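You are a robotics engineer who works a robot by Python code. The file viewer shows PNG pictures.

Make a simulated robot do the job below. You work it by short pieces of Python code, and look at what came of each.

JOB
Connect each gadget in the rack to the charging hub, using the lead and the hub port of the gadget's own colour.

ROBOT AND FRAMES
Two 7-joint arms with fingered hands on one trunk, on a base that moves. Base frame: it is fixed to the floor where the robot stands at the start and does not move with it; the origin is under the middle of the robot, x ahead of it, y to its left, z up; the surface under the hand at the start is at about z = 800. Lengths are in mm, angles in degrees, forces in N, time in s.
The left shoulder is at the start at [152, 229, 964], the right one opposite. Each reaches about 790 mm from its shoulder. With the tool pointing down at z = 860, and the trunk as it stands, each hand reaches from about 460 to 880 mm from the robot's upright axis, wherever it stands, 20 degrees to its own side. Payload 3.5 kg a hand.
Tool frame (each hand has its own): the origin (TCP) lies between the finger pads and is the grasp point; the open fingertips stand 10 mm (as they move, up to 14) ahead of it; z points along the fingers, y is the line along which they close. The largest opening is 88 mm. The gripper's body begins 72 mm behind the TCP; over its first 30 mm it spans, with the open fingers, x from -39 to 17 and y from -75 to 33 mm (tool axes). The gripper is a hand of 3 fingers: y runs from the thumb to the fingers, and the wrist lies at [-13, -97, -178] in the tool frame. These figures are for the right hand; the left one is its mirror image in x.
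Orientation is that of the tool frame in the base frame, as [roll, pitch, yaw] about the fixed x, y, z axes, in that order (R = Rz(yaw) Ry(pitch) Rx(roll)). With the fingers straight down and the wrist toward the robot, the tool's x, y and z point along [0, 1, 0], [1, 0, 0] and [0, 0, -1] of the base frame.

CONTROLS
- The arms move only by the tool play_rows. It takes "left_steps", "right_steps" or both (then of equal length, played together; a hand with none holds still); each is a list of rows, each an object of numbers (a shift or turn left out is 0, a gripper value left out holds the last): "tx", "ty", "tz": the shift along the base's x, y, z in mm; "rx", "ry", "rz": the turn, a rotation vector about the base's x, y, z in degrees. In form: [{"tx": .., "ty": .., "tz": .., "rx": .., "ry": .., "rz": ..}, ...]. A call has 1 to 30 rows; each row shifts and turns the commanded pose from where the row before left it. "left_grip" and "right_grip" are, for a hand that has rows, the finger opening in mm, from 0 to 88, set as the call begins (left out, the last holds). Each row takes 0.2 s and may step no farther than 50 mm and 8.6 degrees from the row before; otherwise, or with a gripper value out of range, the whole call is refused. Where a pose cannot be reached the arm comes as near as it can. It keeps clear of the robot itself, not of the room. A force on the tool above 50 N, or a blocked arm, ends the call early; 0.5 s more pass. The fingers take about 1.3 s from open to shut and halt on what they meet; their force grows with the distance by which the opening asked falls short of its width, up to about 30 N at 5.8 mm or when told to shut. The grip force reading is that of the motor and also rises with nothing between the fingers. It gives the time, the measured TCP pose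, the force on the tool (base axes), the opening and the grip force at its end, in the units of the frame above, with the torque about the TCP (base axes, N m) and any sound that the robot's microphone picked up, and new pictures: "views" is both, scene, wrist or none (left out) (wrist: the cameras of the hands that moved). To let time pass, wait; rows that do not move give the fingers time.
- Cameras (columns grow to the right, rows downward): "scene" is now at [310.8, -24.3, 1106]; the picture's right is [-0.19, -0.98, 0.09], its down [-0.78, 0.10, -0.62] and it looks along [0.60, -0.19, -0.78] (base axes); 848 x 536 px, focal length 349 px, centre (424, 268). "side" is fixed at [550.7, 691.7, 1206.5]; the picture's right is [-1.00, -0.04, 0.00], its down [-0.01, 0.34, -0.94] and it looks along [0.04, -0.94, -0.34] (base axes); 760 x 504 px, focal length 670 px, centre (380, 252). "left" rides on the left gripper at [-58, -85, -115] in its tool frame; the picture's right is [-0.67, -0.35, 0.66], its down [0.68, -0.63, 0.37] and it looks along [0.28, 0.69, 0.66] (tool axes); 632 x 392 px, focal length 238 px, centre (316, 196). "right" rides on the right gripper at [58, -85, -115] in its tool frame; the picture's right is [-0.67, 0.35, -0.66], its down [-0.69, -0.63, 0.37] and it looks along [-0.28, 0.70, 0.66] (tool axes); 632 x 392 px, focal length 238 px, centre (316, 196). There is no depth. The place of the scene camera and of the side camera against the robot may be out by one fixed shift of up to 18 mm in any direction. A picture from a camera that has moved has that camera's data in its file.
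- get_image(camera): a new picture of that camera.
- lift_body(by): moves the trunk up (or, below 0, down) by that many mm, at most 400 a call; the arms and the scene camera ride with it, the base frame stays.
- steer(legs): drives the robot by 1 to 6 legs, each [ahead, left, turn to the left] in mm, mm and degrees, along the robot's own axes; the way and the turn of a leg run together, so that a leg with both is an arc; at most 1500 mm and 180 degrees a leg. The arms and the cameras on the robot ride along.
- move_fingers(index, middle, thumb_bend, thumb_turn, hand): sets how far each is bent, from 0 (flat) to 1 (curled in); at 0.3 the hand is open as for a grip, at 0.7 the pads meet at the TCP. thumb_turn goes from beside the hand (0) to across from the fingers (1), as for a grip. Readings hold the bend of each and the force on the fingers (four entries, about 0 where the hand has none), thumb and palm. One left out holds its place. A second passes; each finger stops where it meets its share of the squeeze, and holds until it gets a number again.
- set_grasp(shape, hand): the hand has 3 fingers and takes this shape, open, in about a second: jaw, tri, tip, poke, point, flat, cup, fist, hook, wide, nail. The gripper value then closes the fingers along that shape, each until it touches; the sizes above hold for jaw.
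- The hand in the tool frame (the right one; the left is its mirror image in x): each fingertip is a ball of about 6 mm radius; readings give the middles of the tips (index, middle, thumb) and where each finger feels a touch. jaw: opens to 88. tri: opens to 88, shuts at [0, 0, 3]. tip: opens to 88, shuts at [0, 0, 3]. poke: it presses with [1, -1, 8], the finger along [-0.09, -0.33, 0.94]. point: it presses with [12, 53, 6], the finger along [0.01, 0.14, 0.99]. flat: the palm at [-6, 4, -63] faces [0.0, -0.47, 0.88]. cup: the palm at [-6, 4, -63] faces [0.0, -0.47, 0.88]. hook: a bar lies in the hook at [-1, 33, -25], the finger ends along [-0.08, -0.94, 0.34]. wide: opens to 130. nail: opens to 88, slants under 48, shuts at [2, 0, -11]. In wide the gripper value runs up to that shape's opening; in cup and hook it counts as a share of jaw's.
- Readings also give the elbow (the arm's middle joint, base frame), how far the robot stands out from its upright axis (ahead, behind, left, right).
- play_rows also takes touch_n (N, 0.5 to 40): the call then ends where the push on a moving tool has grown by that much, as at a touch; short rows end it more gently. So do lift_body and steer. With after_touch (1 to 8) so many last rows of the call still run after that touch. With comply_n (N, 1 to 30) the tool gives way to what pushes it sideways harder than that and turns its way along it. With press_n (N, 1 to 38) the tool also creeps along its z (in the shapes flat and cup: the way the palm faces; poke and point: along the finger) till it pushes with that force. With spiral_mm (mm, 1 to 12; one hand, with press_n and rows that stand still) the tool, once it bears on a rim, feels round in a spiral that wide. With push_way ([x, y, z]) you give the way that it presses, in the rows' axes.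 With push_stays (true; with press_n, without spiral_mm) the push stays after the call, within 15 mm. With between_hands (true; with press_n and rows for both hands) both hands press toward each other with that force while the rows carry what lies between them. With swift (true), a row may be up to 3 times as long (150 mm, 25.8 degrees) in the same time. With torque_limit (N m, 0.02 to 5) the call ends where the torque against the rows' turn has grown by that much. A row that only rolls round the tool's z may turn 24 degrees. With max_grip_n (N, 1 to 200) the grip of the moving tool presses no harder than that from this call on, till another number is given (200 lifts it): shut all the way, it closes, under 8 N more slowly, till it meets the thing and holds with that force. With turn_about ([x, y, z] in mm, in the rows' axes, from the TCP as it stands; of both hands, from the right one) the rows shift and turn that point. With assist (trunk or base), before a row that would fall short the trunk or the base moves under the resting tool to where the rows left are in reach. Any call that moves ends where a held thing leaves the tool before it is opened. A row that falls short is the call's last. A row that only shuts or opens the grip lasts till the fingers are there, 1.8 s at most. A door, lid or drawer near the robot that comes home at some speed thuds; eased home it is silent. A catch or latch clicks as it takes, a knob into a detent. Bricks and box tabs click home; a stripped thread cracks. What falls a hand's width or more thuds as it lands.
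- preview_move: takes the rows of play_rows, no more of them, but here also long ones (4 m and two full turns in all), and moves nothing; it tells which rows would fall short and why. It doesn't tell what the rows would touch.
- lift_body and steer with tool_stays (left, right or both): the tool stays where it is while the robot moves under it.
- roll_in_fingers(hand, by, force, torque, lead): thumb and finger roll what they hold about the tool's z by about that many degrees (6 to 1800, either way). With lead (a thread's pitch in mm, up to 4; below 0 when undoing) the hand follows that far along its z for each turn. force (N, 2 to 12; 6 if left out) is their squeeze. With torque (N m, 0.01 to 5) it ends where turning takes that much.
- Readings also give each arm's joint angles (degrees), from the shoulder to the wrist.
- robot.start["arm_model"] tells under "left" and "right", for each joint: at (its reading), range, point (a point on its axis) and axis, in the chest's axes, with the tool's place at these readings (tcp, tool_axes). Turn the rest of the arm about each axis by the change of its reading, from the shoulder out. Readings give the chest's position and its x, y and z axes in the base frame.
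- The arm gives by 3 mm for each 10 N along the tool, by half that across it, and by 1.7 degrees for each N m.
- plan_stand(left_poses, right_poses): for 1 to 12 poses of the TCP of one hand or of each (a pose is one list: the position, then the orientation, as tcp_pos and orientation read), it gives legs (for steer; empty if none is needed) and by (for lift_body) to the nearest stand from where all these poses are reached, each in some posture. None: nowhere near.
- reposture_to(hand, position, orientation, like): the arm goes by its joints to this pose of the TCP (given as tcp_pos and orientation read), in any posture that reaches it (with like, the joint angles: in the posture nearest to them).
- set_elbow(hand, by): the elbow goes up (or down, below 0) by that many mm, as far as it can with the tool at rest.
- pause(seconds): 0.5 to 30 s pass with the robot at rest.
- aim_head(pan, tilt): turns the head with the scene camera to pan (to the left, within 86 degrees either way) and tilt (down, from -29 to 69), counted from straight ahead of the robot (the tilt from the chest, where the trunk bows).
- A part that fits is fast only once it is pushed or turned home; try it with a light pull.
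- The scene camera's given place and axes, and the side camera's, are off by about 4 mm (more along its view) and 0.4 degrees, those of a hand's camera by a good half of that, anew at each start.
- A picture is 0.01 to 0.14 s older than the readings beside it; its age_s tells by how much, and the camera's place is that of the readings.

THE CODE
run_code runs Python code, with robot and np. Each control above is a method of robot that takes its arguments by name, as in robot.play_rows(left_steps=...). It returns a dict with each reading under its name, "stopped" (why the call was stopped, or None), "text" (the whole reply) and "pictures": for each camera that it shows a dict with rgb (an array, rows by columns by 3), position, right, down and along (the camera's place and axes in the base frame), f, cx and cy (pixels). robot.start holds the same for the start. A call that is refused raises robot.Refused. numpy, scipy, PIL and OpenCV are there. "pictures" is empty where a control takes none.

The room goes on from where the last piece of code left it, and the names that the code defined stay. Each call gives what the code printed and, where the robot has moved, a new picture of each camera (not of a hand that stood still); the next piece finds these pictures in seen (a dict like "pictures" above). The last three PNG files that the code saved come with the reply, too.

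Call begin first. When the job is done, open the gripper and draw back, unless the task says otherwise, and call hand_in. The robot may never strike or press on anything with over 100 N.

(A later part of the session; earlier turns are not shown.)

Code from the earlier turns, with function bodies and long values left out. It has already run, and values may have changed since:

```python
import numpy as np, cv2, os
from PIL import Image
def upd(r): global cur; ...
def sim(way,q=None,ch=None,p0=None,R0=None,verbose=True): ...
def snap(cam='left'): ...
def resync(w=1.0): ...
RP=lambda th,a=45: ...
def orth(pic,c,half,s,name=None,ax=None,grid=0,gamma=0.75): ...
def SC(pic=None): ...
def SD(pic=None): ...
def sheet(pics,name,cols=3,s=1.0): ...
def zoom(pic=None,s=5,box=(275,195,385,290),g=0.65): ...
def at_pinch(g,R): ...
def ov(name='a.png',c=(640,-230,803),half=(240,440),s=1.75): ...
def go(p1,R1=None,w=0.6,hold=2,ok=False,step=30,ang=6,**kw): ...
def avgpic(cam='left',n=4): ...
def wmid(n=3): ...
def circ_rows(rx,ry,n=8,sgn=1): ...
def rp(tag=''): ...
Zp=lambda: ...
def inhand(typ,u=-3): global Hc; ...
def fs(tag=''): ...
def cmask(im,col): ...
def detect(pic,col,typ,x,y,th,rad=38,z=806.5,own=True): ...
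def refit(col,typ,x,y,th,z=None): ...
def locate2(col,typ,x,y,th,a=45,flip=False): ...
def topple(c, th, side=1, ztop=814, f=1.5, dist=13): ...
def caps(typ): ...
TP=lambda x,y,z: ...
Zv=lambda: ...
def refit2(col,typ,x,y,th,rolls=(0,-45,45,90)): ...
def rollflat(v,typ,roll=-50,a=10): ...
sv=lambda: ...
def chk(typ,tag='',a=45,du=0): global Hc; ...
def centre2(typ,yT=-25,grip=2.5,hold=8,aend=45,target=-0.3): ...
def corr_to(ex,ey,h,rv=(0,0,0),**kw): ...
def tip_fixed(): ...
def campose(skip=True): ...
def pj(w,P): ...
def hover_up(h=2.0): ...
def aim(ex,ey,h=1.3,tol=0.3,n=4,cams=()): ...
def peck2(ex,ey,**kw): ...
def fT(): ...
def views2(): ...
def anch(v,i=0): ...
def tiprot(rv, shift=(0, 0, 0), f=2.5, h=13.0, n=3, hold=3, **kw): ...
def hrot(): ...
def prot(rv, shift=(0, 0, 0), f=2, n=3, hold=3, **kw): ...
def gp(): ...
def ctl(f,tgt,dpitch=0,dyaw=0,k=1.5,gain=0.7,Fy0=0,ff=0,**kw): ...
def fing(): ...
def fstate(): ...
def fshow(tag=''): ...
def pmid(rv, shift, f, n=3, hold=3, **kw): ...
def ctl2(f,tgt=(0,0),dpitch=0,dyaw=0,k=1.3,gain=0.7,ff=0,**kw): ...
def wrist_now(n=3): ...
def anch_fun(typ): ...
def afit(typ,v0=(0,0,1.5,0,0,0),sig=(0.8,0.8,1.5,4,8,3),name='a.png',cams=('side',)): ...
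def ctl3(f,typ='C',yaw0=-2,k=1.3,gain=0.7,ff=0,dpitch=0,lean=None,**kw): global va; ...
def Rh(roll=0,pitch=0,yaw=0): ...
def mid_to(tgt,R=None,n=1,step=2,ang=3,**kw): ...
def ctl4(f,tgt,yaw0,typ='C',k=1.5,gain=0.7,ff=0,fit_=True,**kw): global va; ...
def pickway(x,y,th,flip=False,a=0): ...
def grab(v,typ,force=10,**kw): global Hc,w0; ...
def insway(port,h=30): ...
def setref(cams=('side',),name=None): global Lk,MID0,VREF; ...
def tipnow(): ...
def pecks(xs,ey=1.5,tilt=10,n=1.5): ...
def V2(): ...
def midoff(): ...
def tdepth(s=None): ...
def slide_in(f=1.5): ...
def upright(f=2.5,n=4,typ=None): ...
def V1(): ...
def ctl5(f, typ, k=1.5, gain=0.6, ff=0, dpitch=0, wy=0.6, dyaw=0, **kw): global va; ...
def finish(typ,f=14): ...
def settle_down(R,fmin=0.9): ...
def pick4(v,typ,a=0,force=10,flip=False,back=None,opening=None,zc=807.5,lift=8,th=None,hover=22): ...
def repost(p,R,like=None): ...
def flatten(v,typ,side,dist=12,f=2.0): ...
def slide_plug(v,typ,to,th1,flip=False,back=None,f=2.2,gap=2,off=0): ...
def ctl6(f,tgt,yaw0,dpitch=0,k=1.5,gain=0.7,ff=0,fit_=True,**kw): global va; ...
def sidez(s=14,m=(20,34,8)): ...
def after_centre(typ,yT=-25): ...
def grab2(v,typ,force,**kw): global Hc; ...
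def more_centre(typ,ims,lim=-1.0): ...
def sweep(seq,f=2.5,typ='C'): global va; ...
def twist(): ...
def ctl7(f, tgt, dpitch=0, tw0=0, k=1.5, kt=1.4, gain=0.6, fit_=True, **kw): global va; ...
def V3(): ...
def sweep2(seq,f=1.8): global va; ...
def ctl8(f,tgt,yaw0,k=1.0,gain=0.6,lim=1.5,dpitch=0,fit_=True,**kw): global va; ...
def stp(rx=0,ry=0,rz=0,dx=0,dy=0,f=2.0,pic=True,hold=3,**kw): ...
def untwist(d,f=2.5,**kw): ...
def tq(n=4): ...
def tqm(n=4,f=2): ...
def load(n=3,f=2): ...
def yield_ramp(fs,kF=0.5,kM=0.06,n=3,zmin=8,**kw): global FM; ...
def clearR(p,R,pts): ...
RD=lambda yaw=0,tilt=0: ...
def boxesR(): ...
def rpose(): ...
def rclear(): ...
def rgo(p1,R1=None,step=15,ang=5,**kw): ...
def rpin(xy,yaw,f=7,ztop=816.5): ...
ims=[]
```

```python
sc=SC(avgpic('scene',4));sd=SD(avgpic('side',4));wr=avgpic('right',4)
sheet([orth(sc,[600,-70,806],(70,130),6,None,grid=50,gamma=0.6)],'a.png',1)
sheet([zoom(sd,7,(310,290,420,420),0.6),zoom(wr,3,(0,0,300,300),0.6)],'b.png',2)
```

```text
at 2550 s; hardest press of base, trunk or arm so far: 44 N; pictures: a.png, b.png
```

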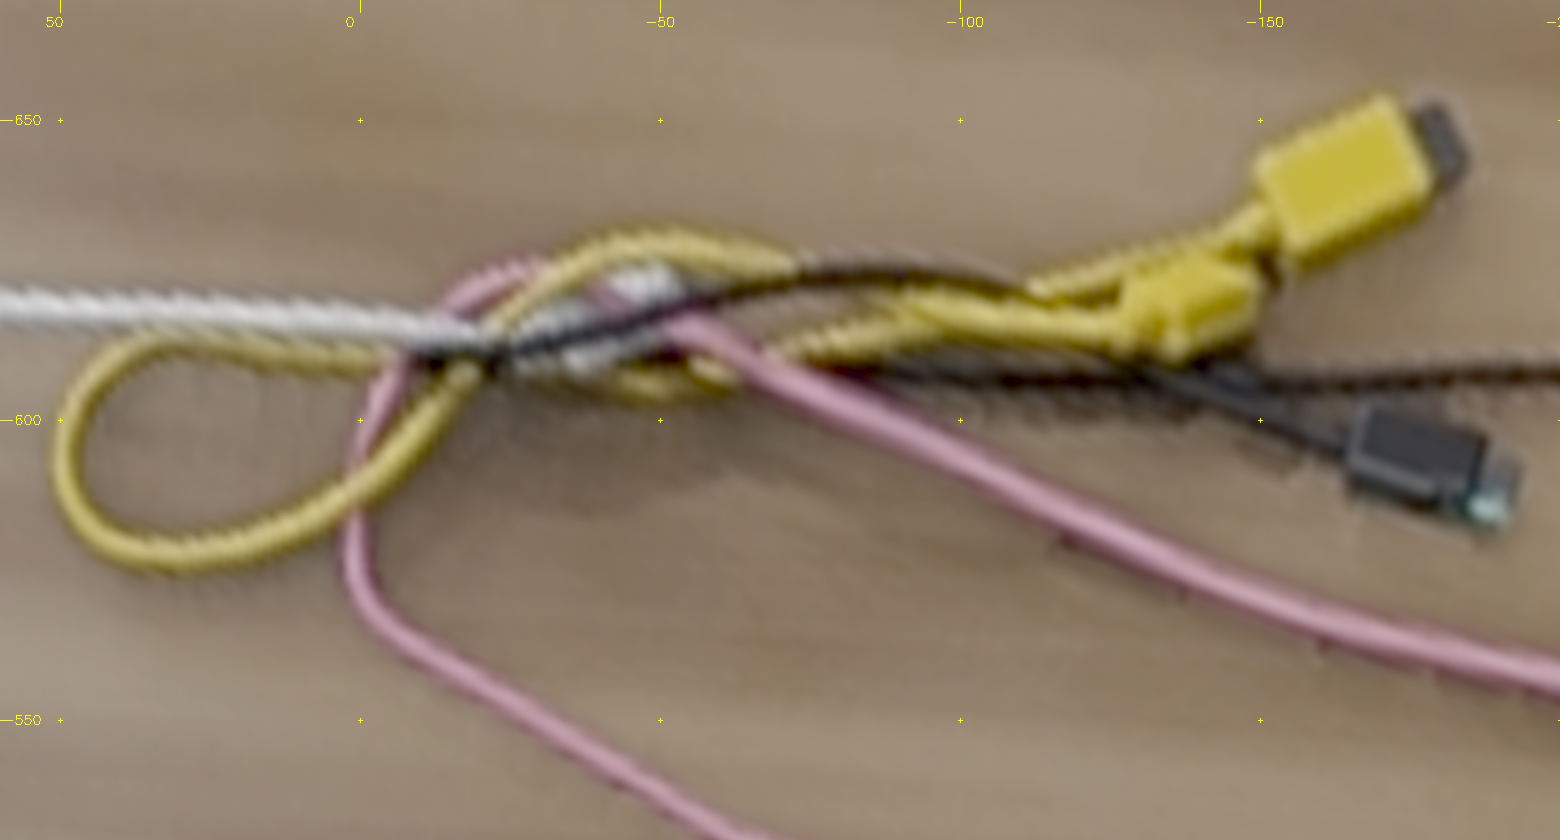

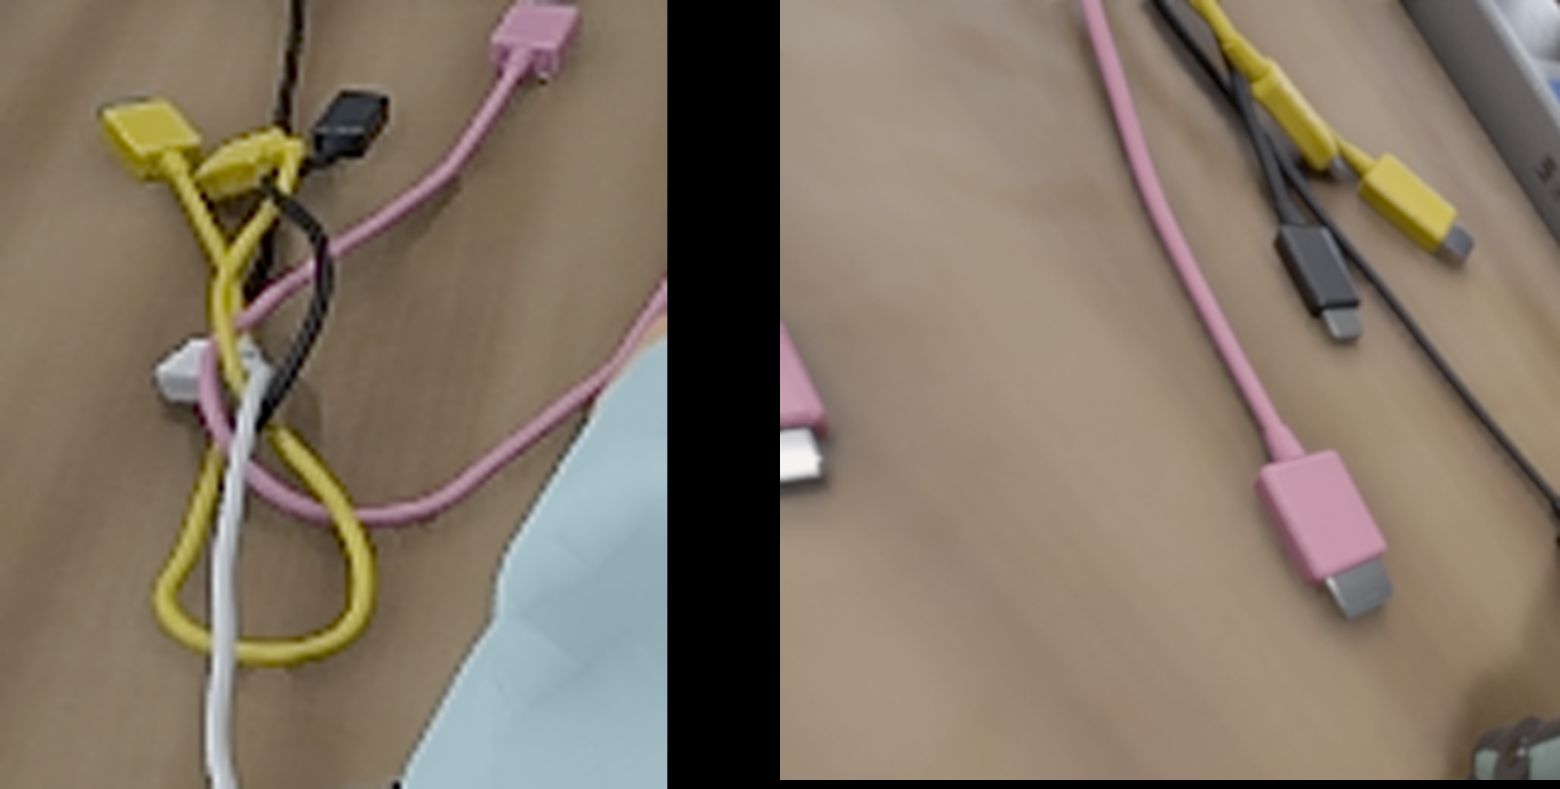

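```python
upd(robot.play_rows(right_steps=[{'tz':4}]*2+[{'tz':10}]*2+[{'tx':0}]*2,views='none'))
p,R=rpose();rgo([560,-285,862],RD(0,0))
wr=avgpic('right',3)
sheet([orth(wr,[575,-230,806],(80,100),7,None,grid=20,gamma=0.6)],'a.png',1)
```

```text
right [560.7, -287.4, 861.3] elbow [242.3, -417.1, 890.9] (49.3, 'table', 'tcp')
at 2553 s; hardest press of base, trunk or arm so far: 44 N; pictures: scene, right, side, a.png
```

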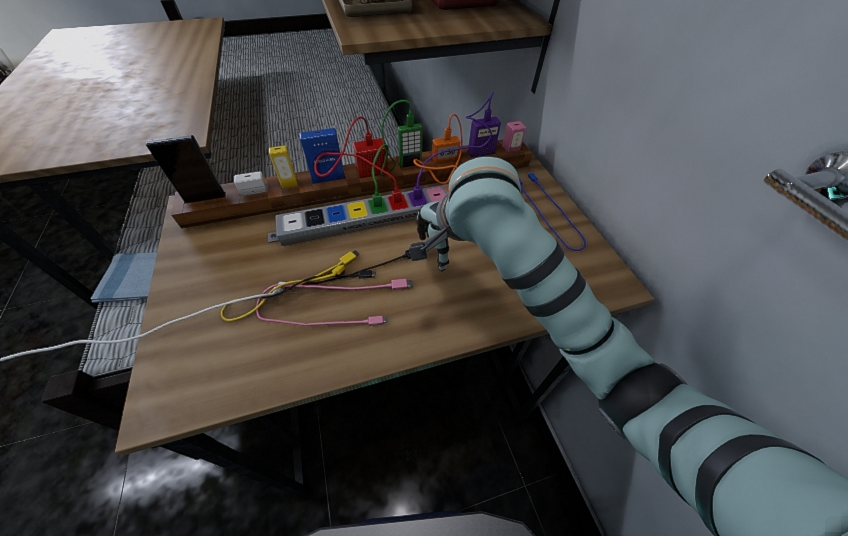

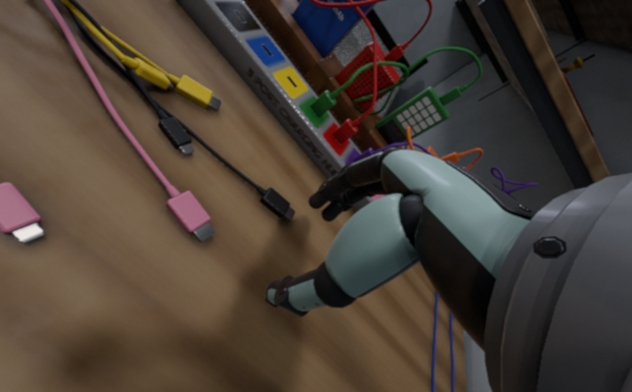

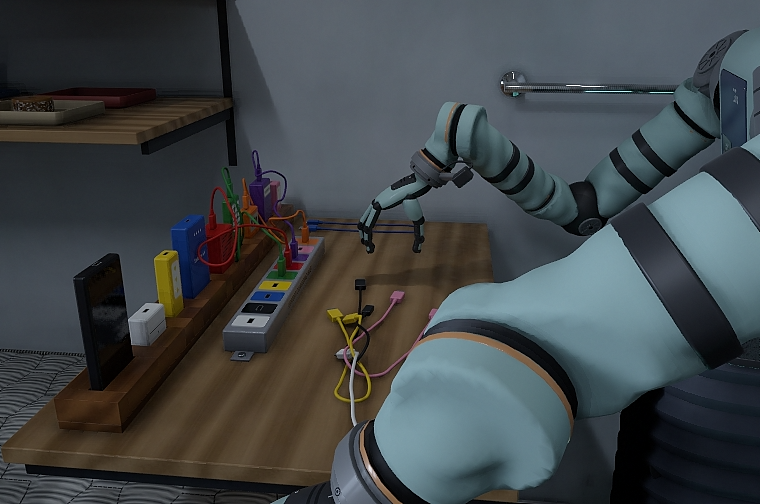

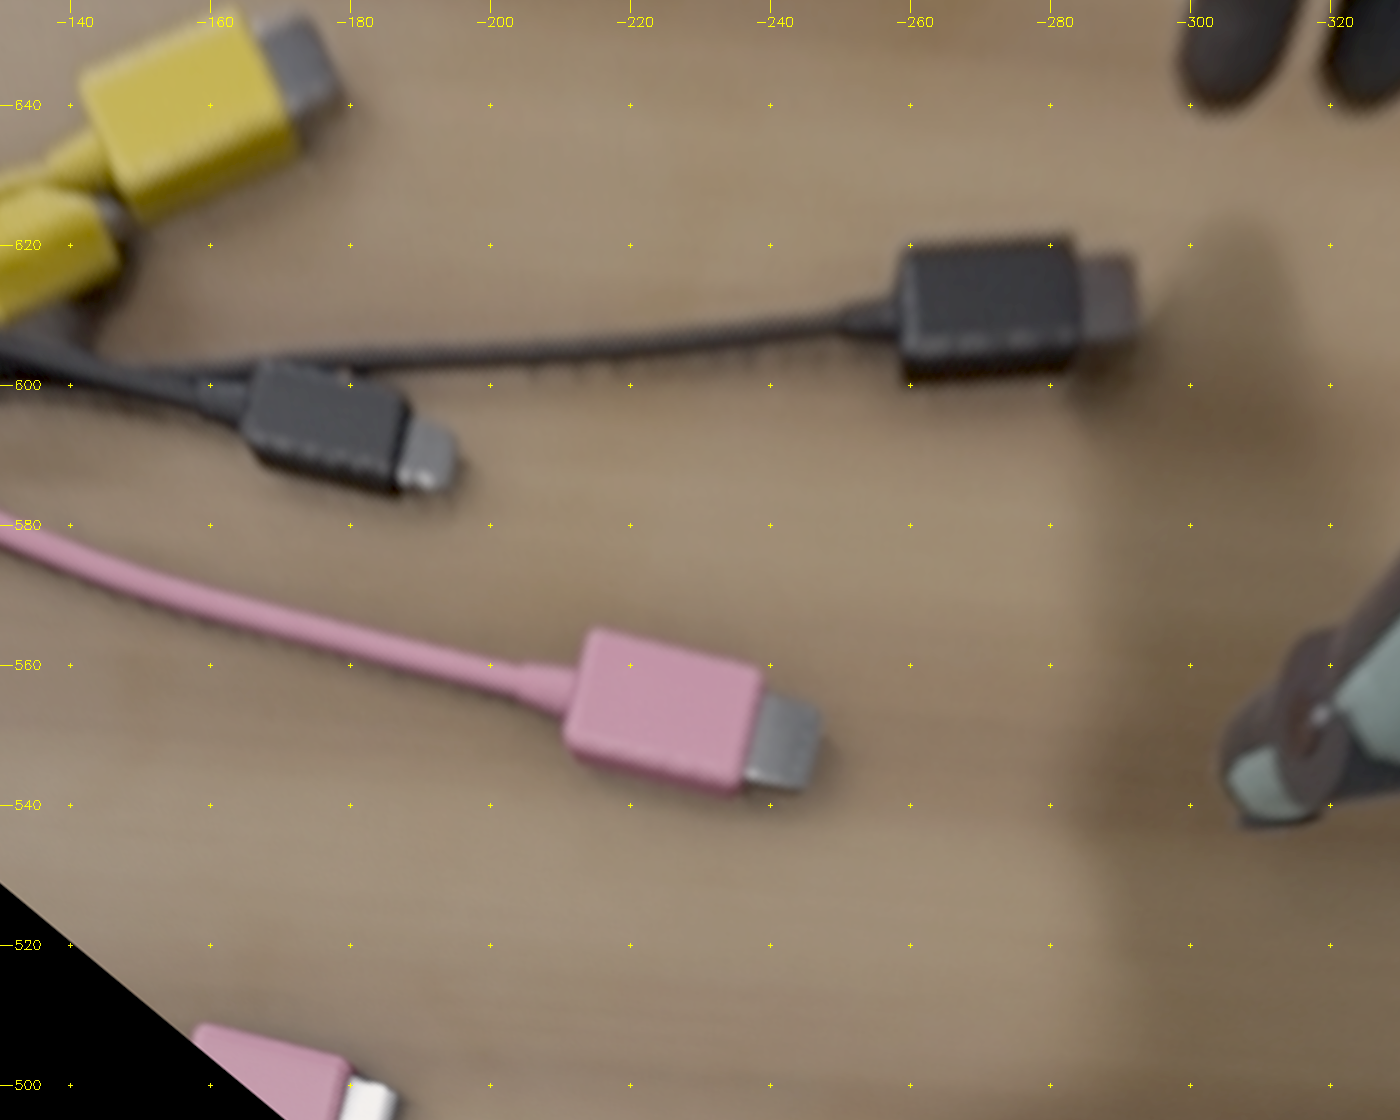

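```python
yaw=-34.7;c=np.array([582.7,-248,0])+RD(yaw)@np.array([2.5,0.5,0])
rgo([c[0],c[1],850],RD(yaw),right_grip=60)
def rpin(xy,yaw,f=7,ztop=818,tilt=0):
    R=RD(yaw,tilt)
    rgo([xy[0],xy[1],ztop+18],R);rgo([xy[0],xy[1],ztop+6],R,step=5)
    r=upd(robot.play_rows(right_steps=[{'tz':-0.7}]*16,touch_n=2.5,views='none'));print(r['stopped'],r['right_tcp_pos'])
    r=upd(robot.play_rows(right_steps=[{'tx':0}]*8,press_n=f,push_way=[0,0,-1],push_stays=True,views='wrist'));print(r['right_tcp_pos'],r['right_mean force'],r['right_finger forces'],r['right_fingertips'])
rpin(c,yaw,f=7,tilt=0.7)
ims=[zoom(avgpic('right',2),3,(180,130,420,330),0.55)]
def rslide(d,f=7,step=4):
    d=np.array(d,float);n=int(np.ceil(np.linalg.norm(d)/step))
    r=upd(robot.play_rows(right_steps=[{'tx':float(d[0]/n),'ty':float(d[1]/n)}]*n+[{'tx':0}]*3,press_n=f,push_way=[0,0,-1],push_stays=True,views='wrist'))
    print(r['stopped'],r['right_tcp_pos'],r['right_mean force'],r['right_finger forces'],'left',r['left_mean force'],r['right_elbow'])
if min(cur['right_finger forces'][4],sum(cur['right_finger forces'][:2]))>1:
    rslide([0,-40]);ims.append(zoom(avgpic('right',2),3,(180,130,420,330),0.55))
ims.append(ov(None,c=(590,-80,803),half=(130,230),s=1.7))
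sheet(ims,'a.png',2)
```

```text
right [584.4, -245.7, 850.3] elbow [292.7, -374.4, 927.9] (38.3, 'table', 'tcp')
right [584.6, -246.7, 836.5] elbow [285.7, -380.2, 920.2] (24.5, 'table', 'tcp')
right [583.1, -244.8, 823.6] elbow [284.6, -379.1, 918.0] (11.6, 'table', 'tcp')
stopped in row 10 (right hand): the force on the tool changed by as much as was asked; the commanded pose now lies on the row's line, as far along as the tool got [584.9, -244.9, 819.4]
[585.2, -244.8, 818.9] [-0.22, -0.46, 6.22] [0.0, 3.5, 0.1, 0.0, 4.0, 0.0] [[4.3, 35.9, 3.1], [-9.0, 36.2, 3.0], [-0.5, -36.4, 3.1]]
None [585.2, -285.1, 810.6] [0.83, 0.93, 7.22] [0.0, 5.1, 0.0, 0.1, 3.4, 0.0] left [-0.1, -0.26, 0.03] [272.9, -408.8, 914.3]
at 2564 s; hardest press of base, trunk or arm so far: 44 N; pictures: scene, right, side, a.png
```

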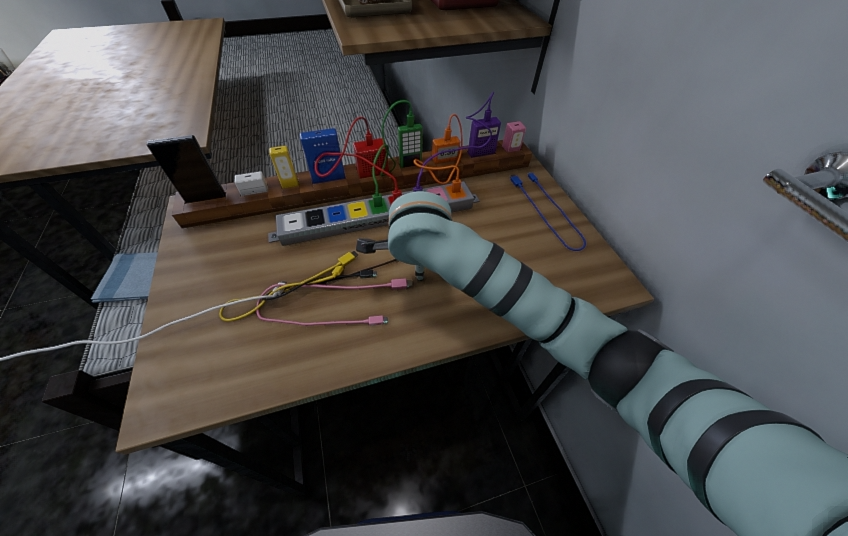

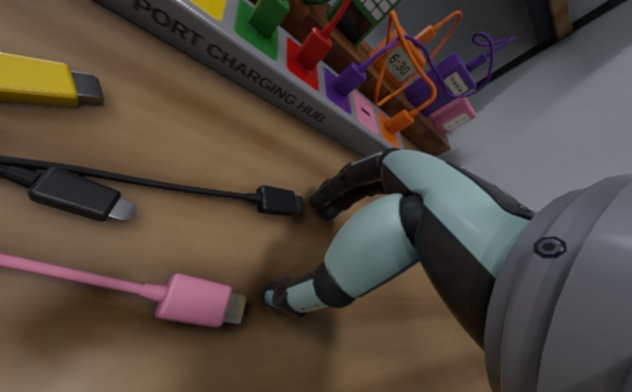

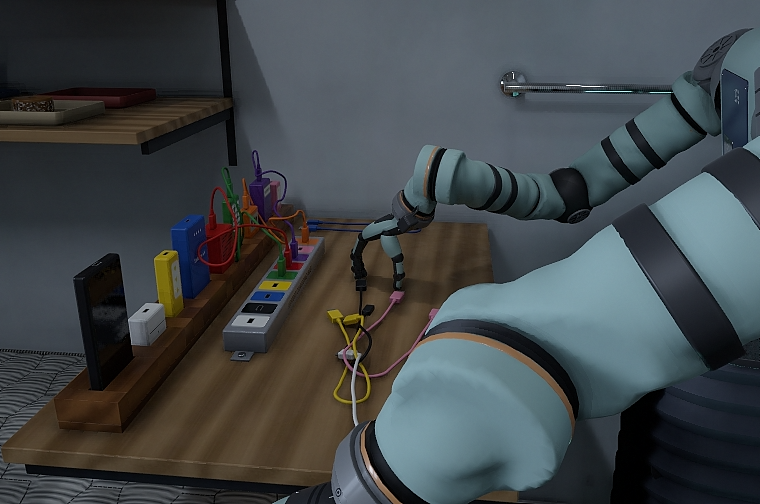

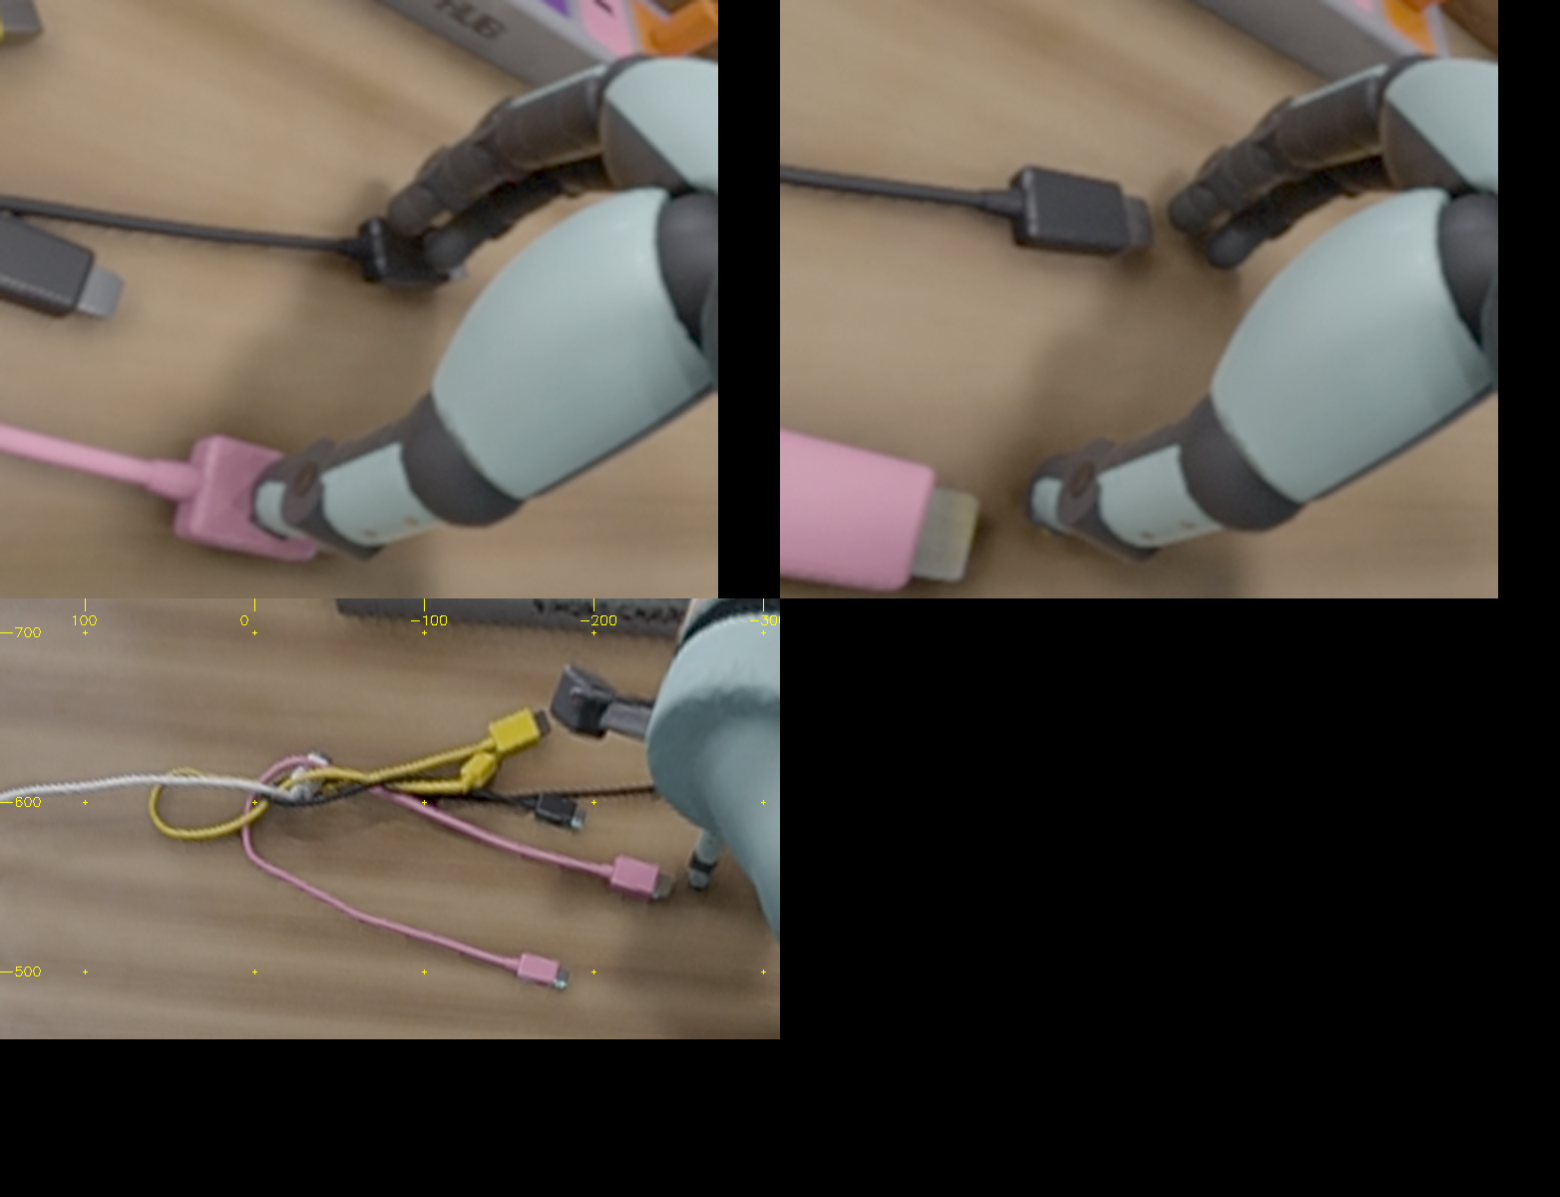

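```python
upd(robot.play_rows(right_steps=[{'tz':4}]*2+[{'tz':10}]*2+[{'tx':0}]*2,views='none'))
rpin(c+[0,-1,0],yaw,f=10,tilt=0.7)
sim([at_pinch([597,480,870],RP(265,0))])
ims=[zoom(avgpic('right',2),3,(180,130,420,330),0.55)]
resync()
for y in (425,450,475):
    go(*at_pinch([597,y,865],RP(265,0)),step=5);print(y,cur['left_mean force'],cur['right_mean force'],cur['right_finger forces']);fs()
    ims.append(ov(None,c=(590,-50,803),half=(110,160),s=2.4))
    if abs(cur['left_mean force'][1])>2.5 or cur['left_finger forces'][0]<3: break
sheet(ims,'a.png',2)
```

```text
right [583.7, -244.9, 835.5] elbow [291.9, -380.4, 924.9] (23.5, 'table', 'tcp')
right [584.4, -248.2, 823.5] elbow [285.2, -389.0, 923.5] (11.5, 'table', 'tcp')
stopped in row 11 (right hand): the force on the tool changed by as much as was asked; the commanded pose now lies on the row's line, as far along as the tool got [585.8, -248.3, 818.6]
[587.1, -248.6, 818.3] [0.47, -0.53, 9.22] [0.0, 3.4, 0.0, 0.1, 4.6, 0.1] [[4.9, 35.8, 2.6], [-8.2, 36.4, 2.2], [0.1, -37.6, 2.4]]
   [597. 480. 873.] q [ 104.  118. -135.   82.  149.  -27.  -33.] err 0.1 elb [ 267.  421. 1196.] (233.8, 'table', 'h3')
425 [0.01, -0.66, -0.36] [0.09, 0.28, 9.53] [0.0, 4.4, 0.0, 0.1, 6.5, 0.0]
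 t 2574.7 ff 9.0 8.9 gf 9.5 w 11.5 tips [-0.5, 11.3, 3.7] [-1.2, -13.9, 1.8] bend [0.64, 1.0, 0.63, 1.0]
450 [-0.04, -0.21, -0.69] [0.24, -0.4, 9.72] [0.0, 0.0, 0.0, 0.1, 7.5, 0.0]
 t 2576.9 ff 9.0 9.0 gf 10.4 w 11.8 tips [-0.5, 11.3, 3.7] [-2.9, -13.0, 1.6] bend [0.64, 1.0, 0.63, 1.0]
475 [-0.2, 0.21, -0.14] [0.69, -0.28, 10.58] [0.0, 0.1, 0.1, 0.0, 11.0, 0.1]
 t 2578.6 ff 9.7 9.5 gf 9.9 w 12.6 tips [-2.9, 9.4, 3.0] [-0.9, -14.0, 2.0] bend [0.66, 1.0, 0.62, 1.0]
at 2579 s; hardest press of base, trunk or arm so far: 44 N; pictures: scene, right, left, side, a.png
```

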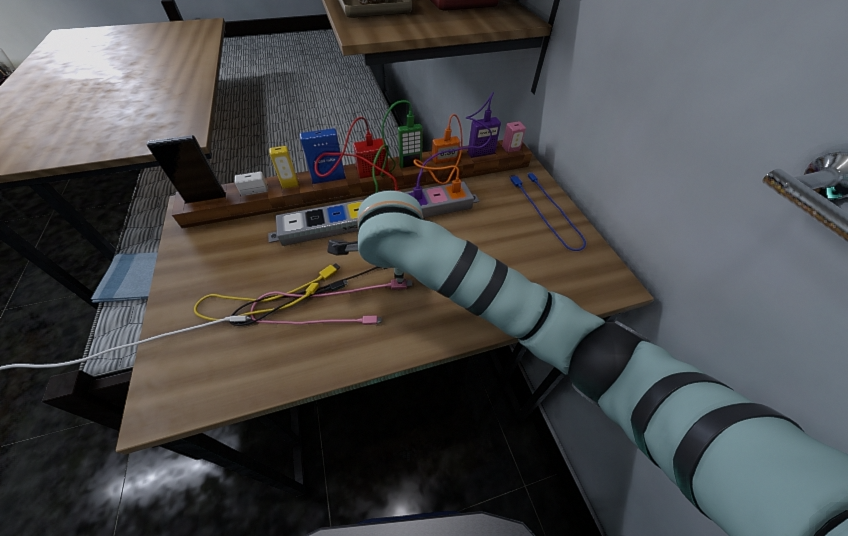

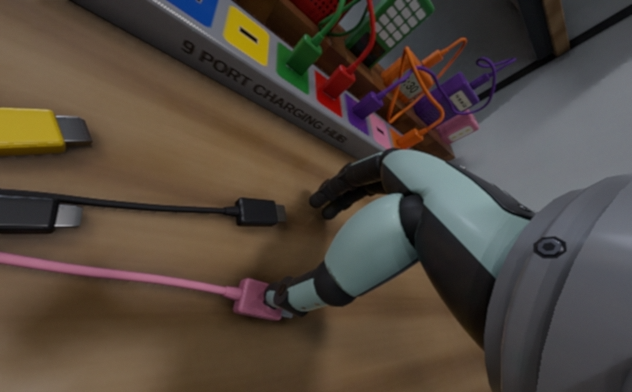

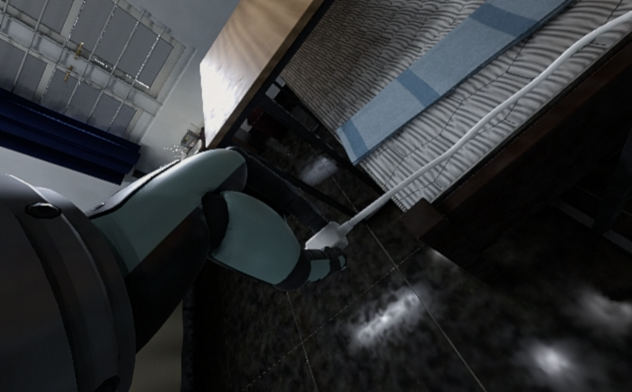

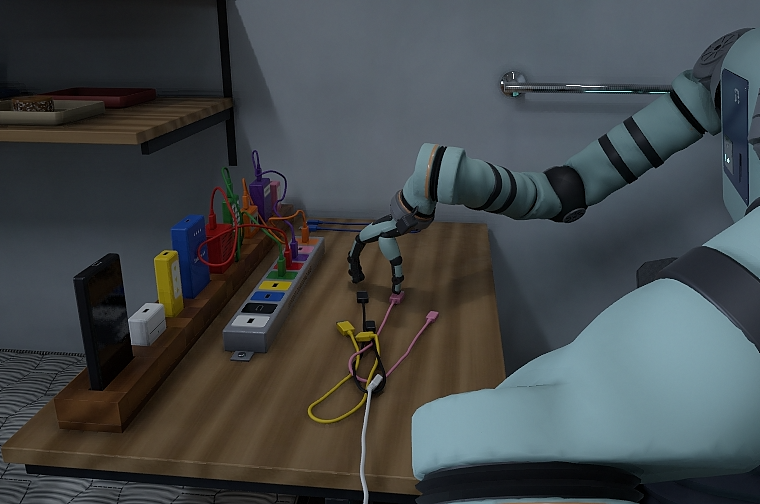

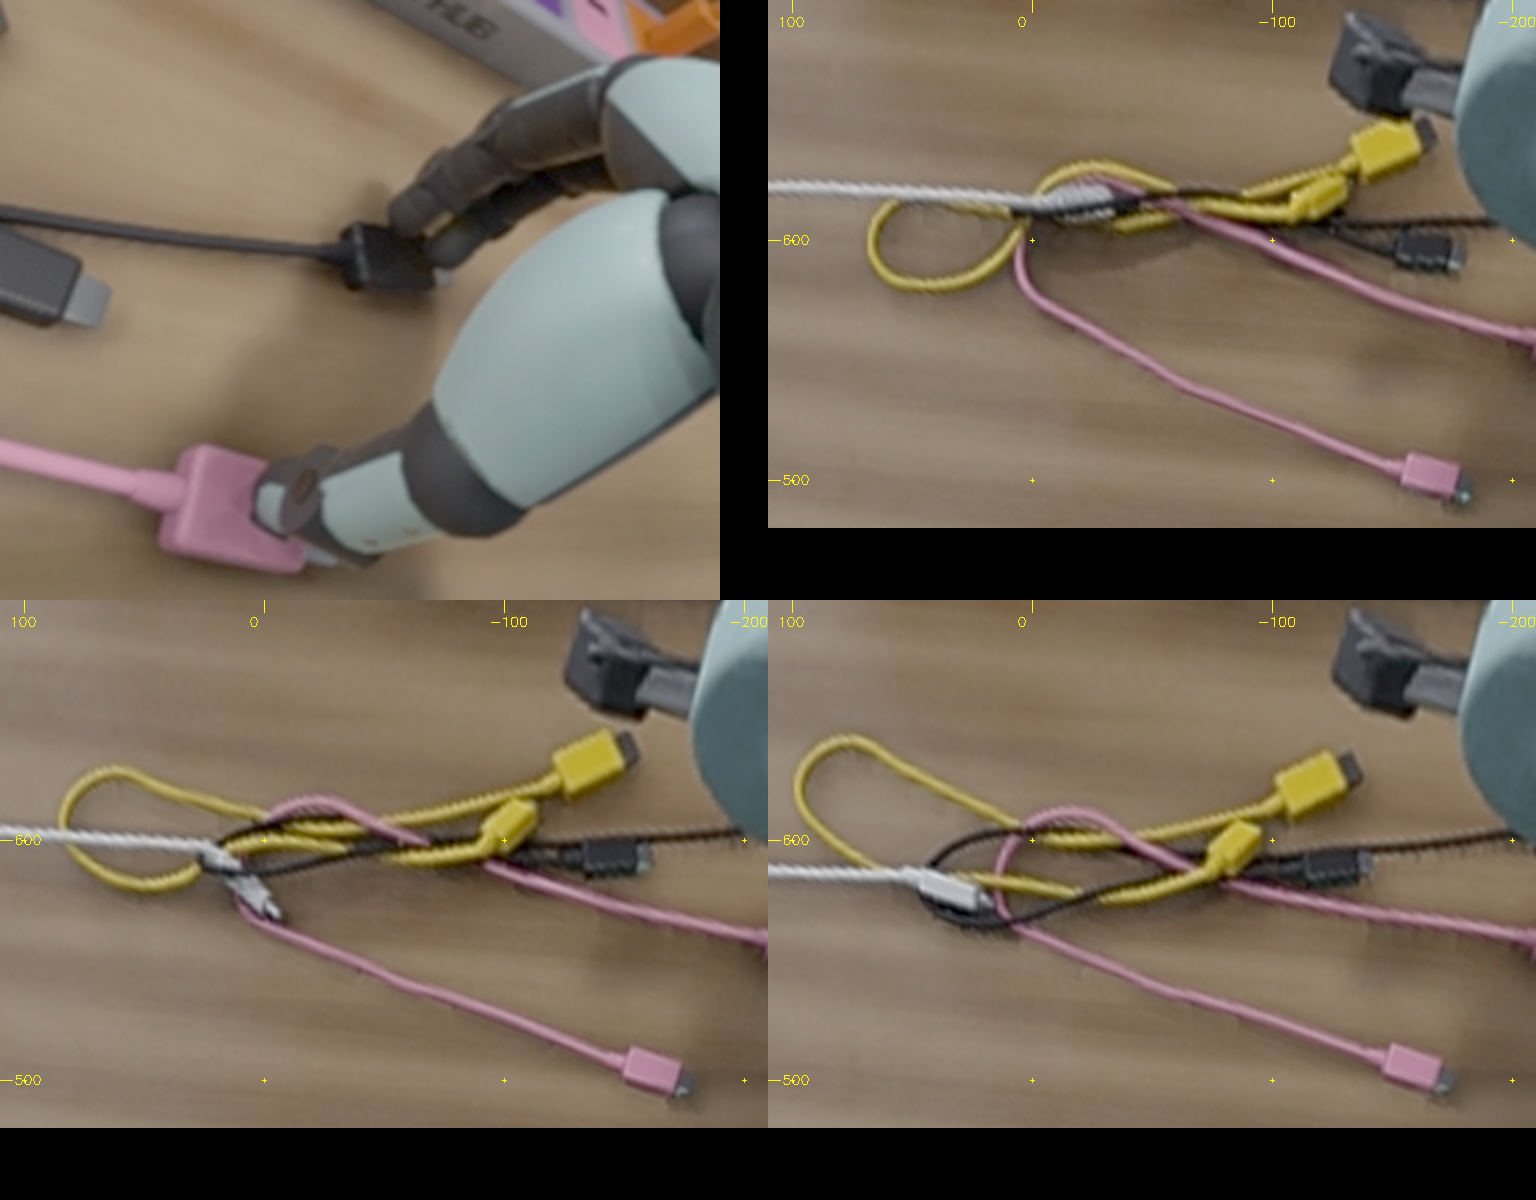

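```python
Image.fromarray(zoom(avgpic('left',3),9,(280,195,390,290),0.6)).save('a.png')
print(cur['left_touch'],cur['left_joint angles'])
sim([at_pinch([500,500,880],RP(272,0)),at_pinch([420,500,900],RP(280,0)),at_pinch([560,330,920],RP(250,0)),at_pinch([700,160,900],RP(200,0)),at_pinch([730,60,850],RP(140,0)),at_pinch([720,10,812],RP(125,0))])
```

```text
[[-1.7, 7.1, 2.7], None, [-0.8, -9.8, 1.7]] [105.2, 118.0, -136.9, 82.4, 150.4, -26.0, -34.7]
   [500. 500. 883.] q [  92.  136. -124.   98.  133.  -25.  -22.] err 0.1 elb [ 172.  423. 1209.] (273.8, 'table', 'h3')
   [420. 500. 903.] q [  61.  144. -112.  111.  161.  -12.  -59.] err 7.5 elb [ 148.  391. 1275.] (273.8, 'table', 'h3')
   [560. 330. 923.] q [ 35. 130. -66. 115. 152. -15. -34.] err 7.5 elb [ 251.  386. 1283.] (181.6, 'table', 'h12')
   [700. 160. 903.] q [ 53.  78. -40.  77. 134. -75. -30.] err 7.5 elb [ 409.  355. 1089.] (106.0, 'table', 'h12')
   [730.  60. 853.] q [  83.   35.  -49.    8.  148. -132.  -75.] err 25.3 elb [ 496.  183. 1062.] (31.8, 'black', 'h1')
   [720.  10. 815.] q [  80.   27.   22.    6.   65. -126.  -91.] err 64.3 elb [472. 101. 988.] (3.9, 'black', 'h0')
at 2579 s; hardest press of base, trunk or arm so far: 44 N; pictures: a.png
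```

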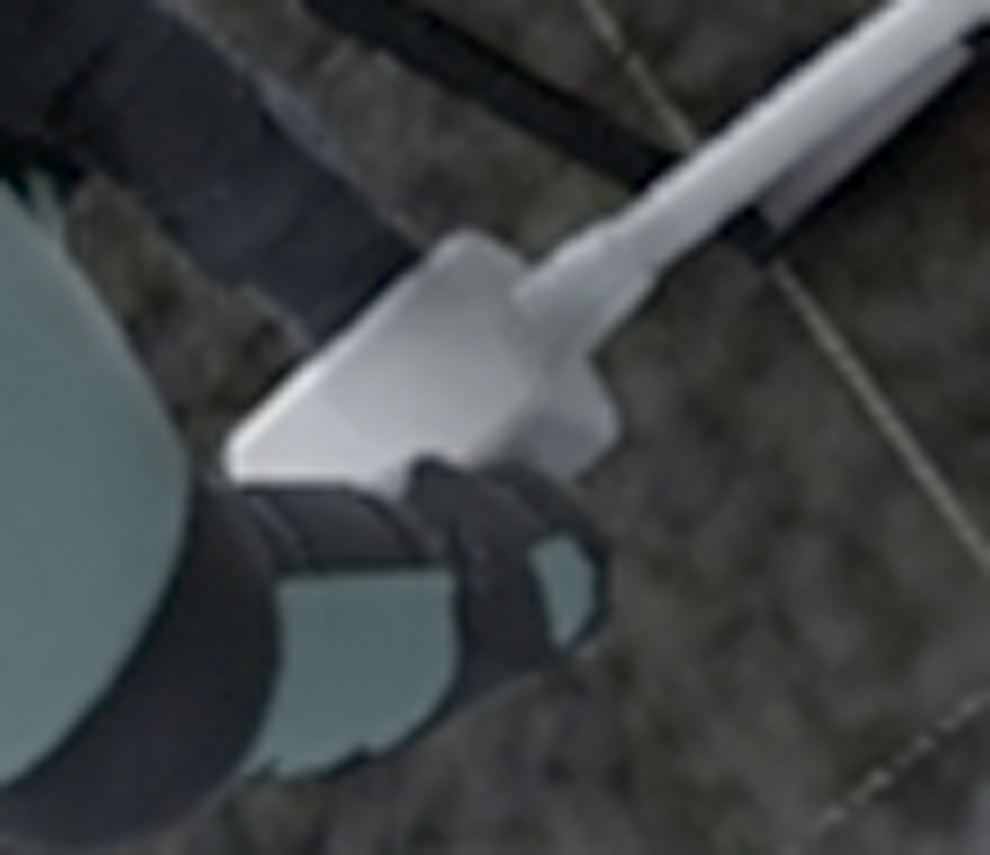

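```python
upd(robot.play_rows(right_steps=[{'tz':4}]*2+[{'tz':12}]*4+[{'tx':0}]*2,views='none'));resync()
way=[at_pinch([580,420,1030],RP(262,0)),at_pinch([550,310,1165],RP(255,0)),at_pinch([530,200,1235],RP(245,0)),at_pinch([510,110,1275],RP(235,0)),at_pinch([495,50,1285],RP(235,0)),
     at_pinch([495,150,1150],RP(225,0)),at_pinch([620,150,1010],RP(200,0)),at_pinch([750,140,860],RP(185,0)),at_pinch([750,135,812],RP(185,0))]
sim(way)
```

```text
[ 580.  420. 1033.] q [ 95. 132. -94.  98. 128. -58.   6.] err 0.2 elb [ 200.  422. 1219.] (281.7, 'table', 'h3')
   [ 550.  310. 1168.] q [ 94. 131. -63. 107. 139. -87.  31.] err 0.2 elb [ 204.  417. 1235.] (281.7, 'table', 'h3')
   [ 530.  200. 1238.] q [  94.  115.  -40.  108.  148. -109.   54.] err 0.2 elb [ 279.  405. 1240.] (281.7, 'table', 'h3')
   [ 510.  110. 1278.] q [ 106.   95.  -36.  106.  155. -127.   74.] err 0.2 elb [ 367.  361. 1248.] (281.7, 'table', 'h3')
   [ 495.   50. 1288.] q [ 115.   85.  -41.  107.  155. -130.   87.] err 0.2 elb [ 399.  322. 1267.] (281.7, 'table', 'h3')
   [ 495.  150. 1153.] q [ 77. 128. -41. 125. 151. -75.  20.] err 0.2 elb [ 220.  405. 1261.] (281.7, 'table', 'h3')
   [ 620.  150. 1013.] q [ 70. 102. -58. 102. 146. -68. -23.] err 0.2 elb [ 351.  390. 1195.] (216.0, 'table', 'h12')
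   [750. 140. 863.] q [ 71.  62. -61.  44. 150. -87. -55.] err 0.2 elb [ 471.  269. 1081.] (66.0, 'table', 'h12')
   [750. 135. 815.] q [ 68.  57. -61.  37. 148. -85. -61.] err 0.2 elb [ 475.  251. 1056.] (18.0, 'table', 'h12')
at 2581 s; hardest press of base, trunk or arm so far: 44 N; pictures: scene, right, side
```

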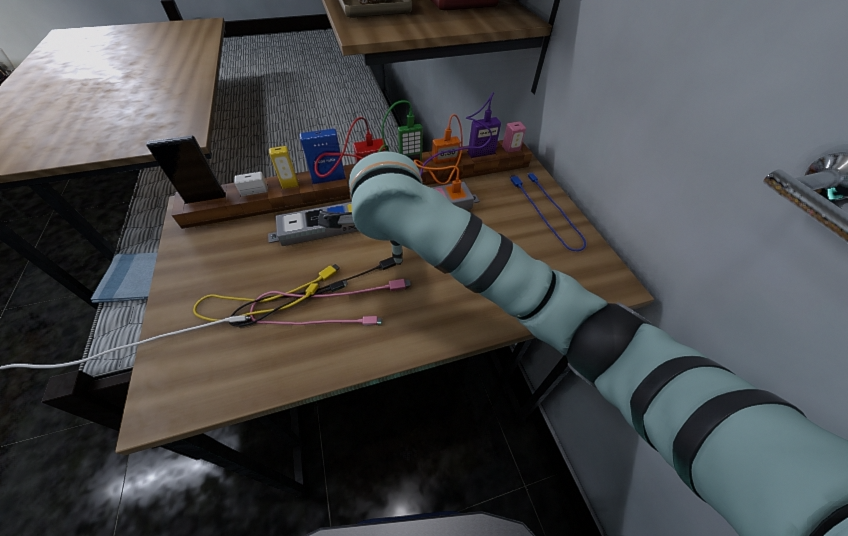

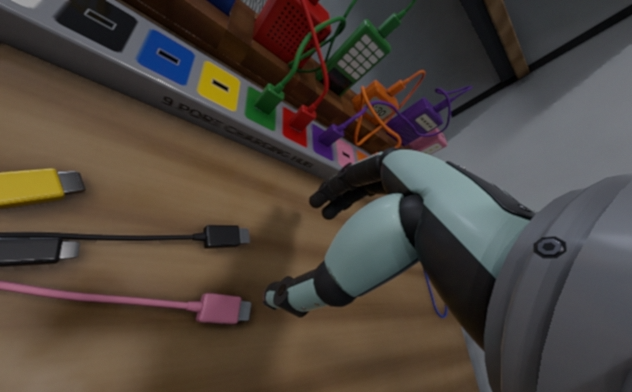

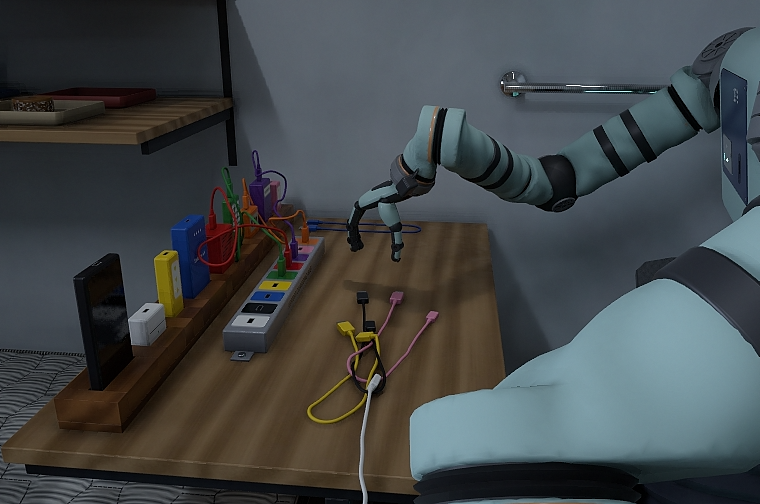

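```python
ims=[]
for g,th in (([575,350,990],262),([545,230,1130],255),([520,140,1230],245)):
    go(*at_pinch(g,RP(th,0)),step=14);fs();ims.append(zoom(snap('side'),1,(200,0,760,504),0.7))
    if cur['left_finger forces'][0]<3: break
sheet(ims+[ov(None,c=(590,0,803),half=(170,190),s=1.45)],'a.png',2)
```

```text
t 2584.6 ff 9.8 9.7 gf 9.5 w 12.4 tips [-0.7, 11.0, 3.5] [-0.9, -14.0, 2.0] bend [0.65, 1.0, 0.63, 1.0]
 t 2588.7 ff 10.0 10.1 gf 10.0 w 11.9 tips [-0.7, 11.2, 3.7] [-2.3, -13.2, 1.6] bend [0.64, 1.0, 0.63, 1.0]
 t 2591.6 ff 9.2 9.3 gf 10.2 w 11.3 tips [-0.7, 11.2, 3.7] [-2.3, -13.2, 1.6] bend [0.64, 1.0, 0.63, 1.0]
at 2592 s; hardest press of base, trunk or arm so far: 44 N; pictures: scene, left, side, a.png
```

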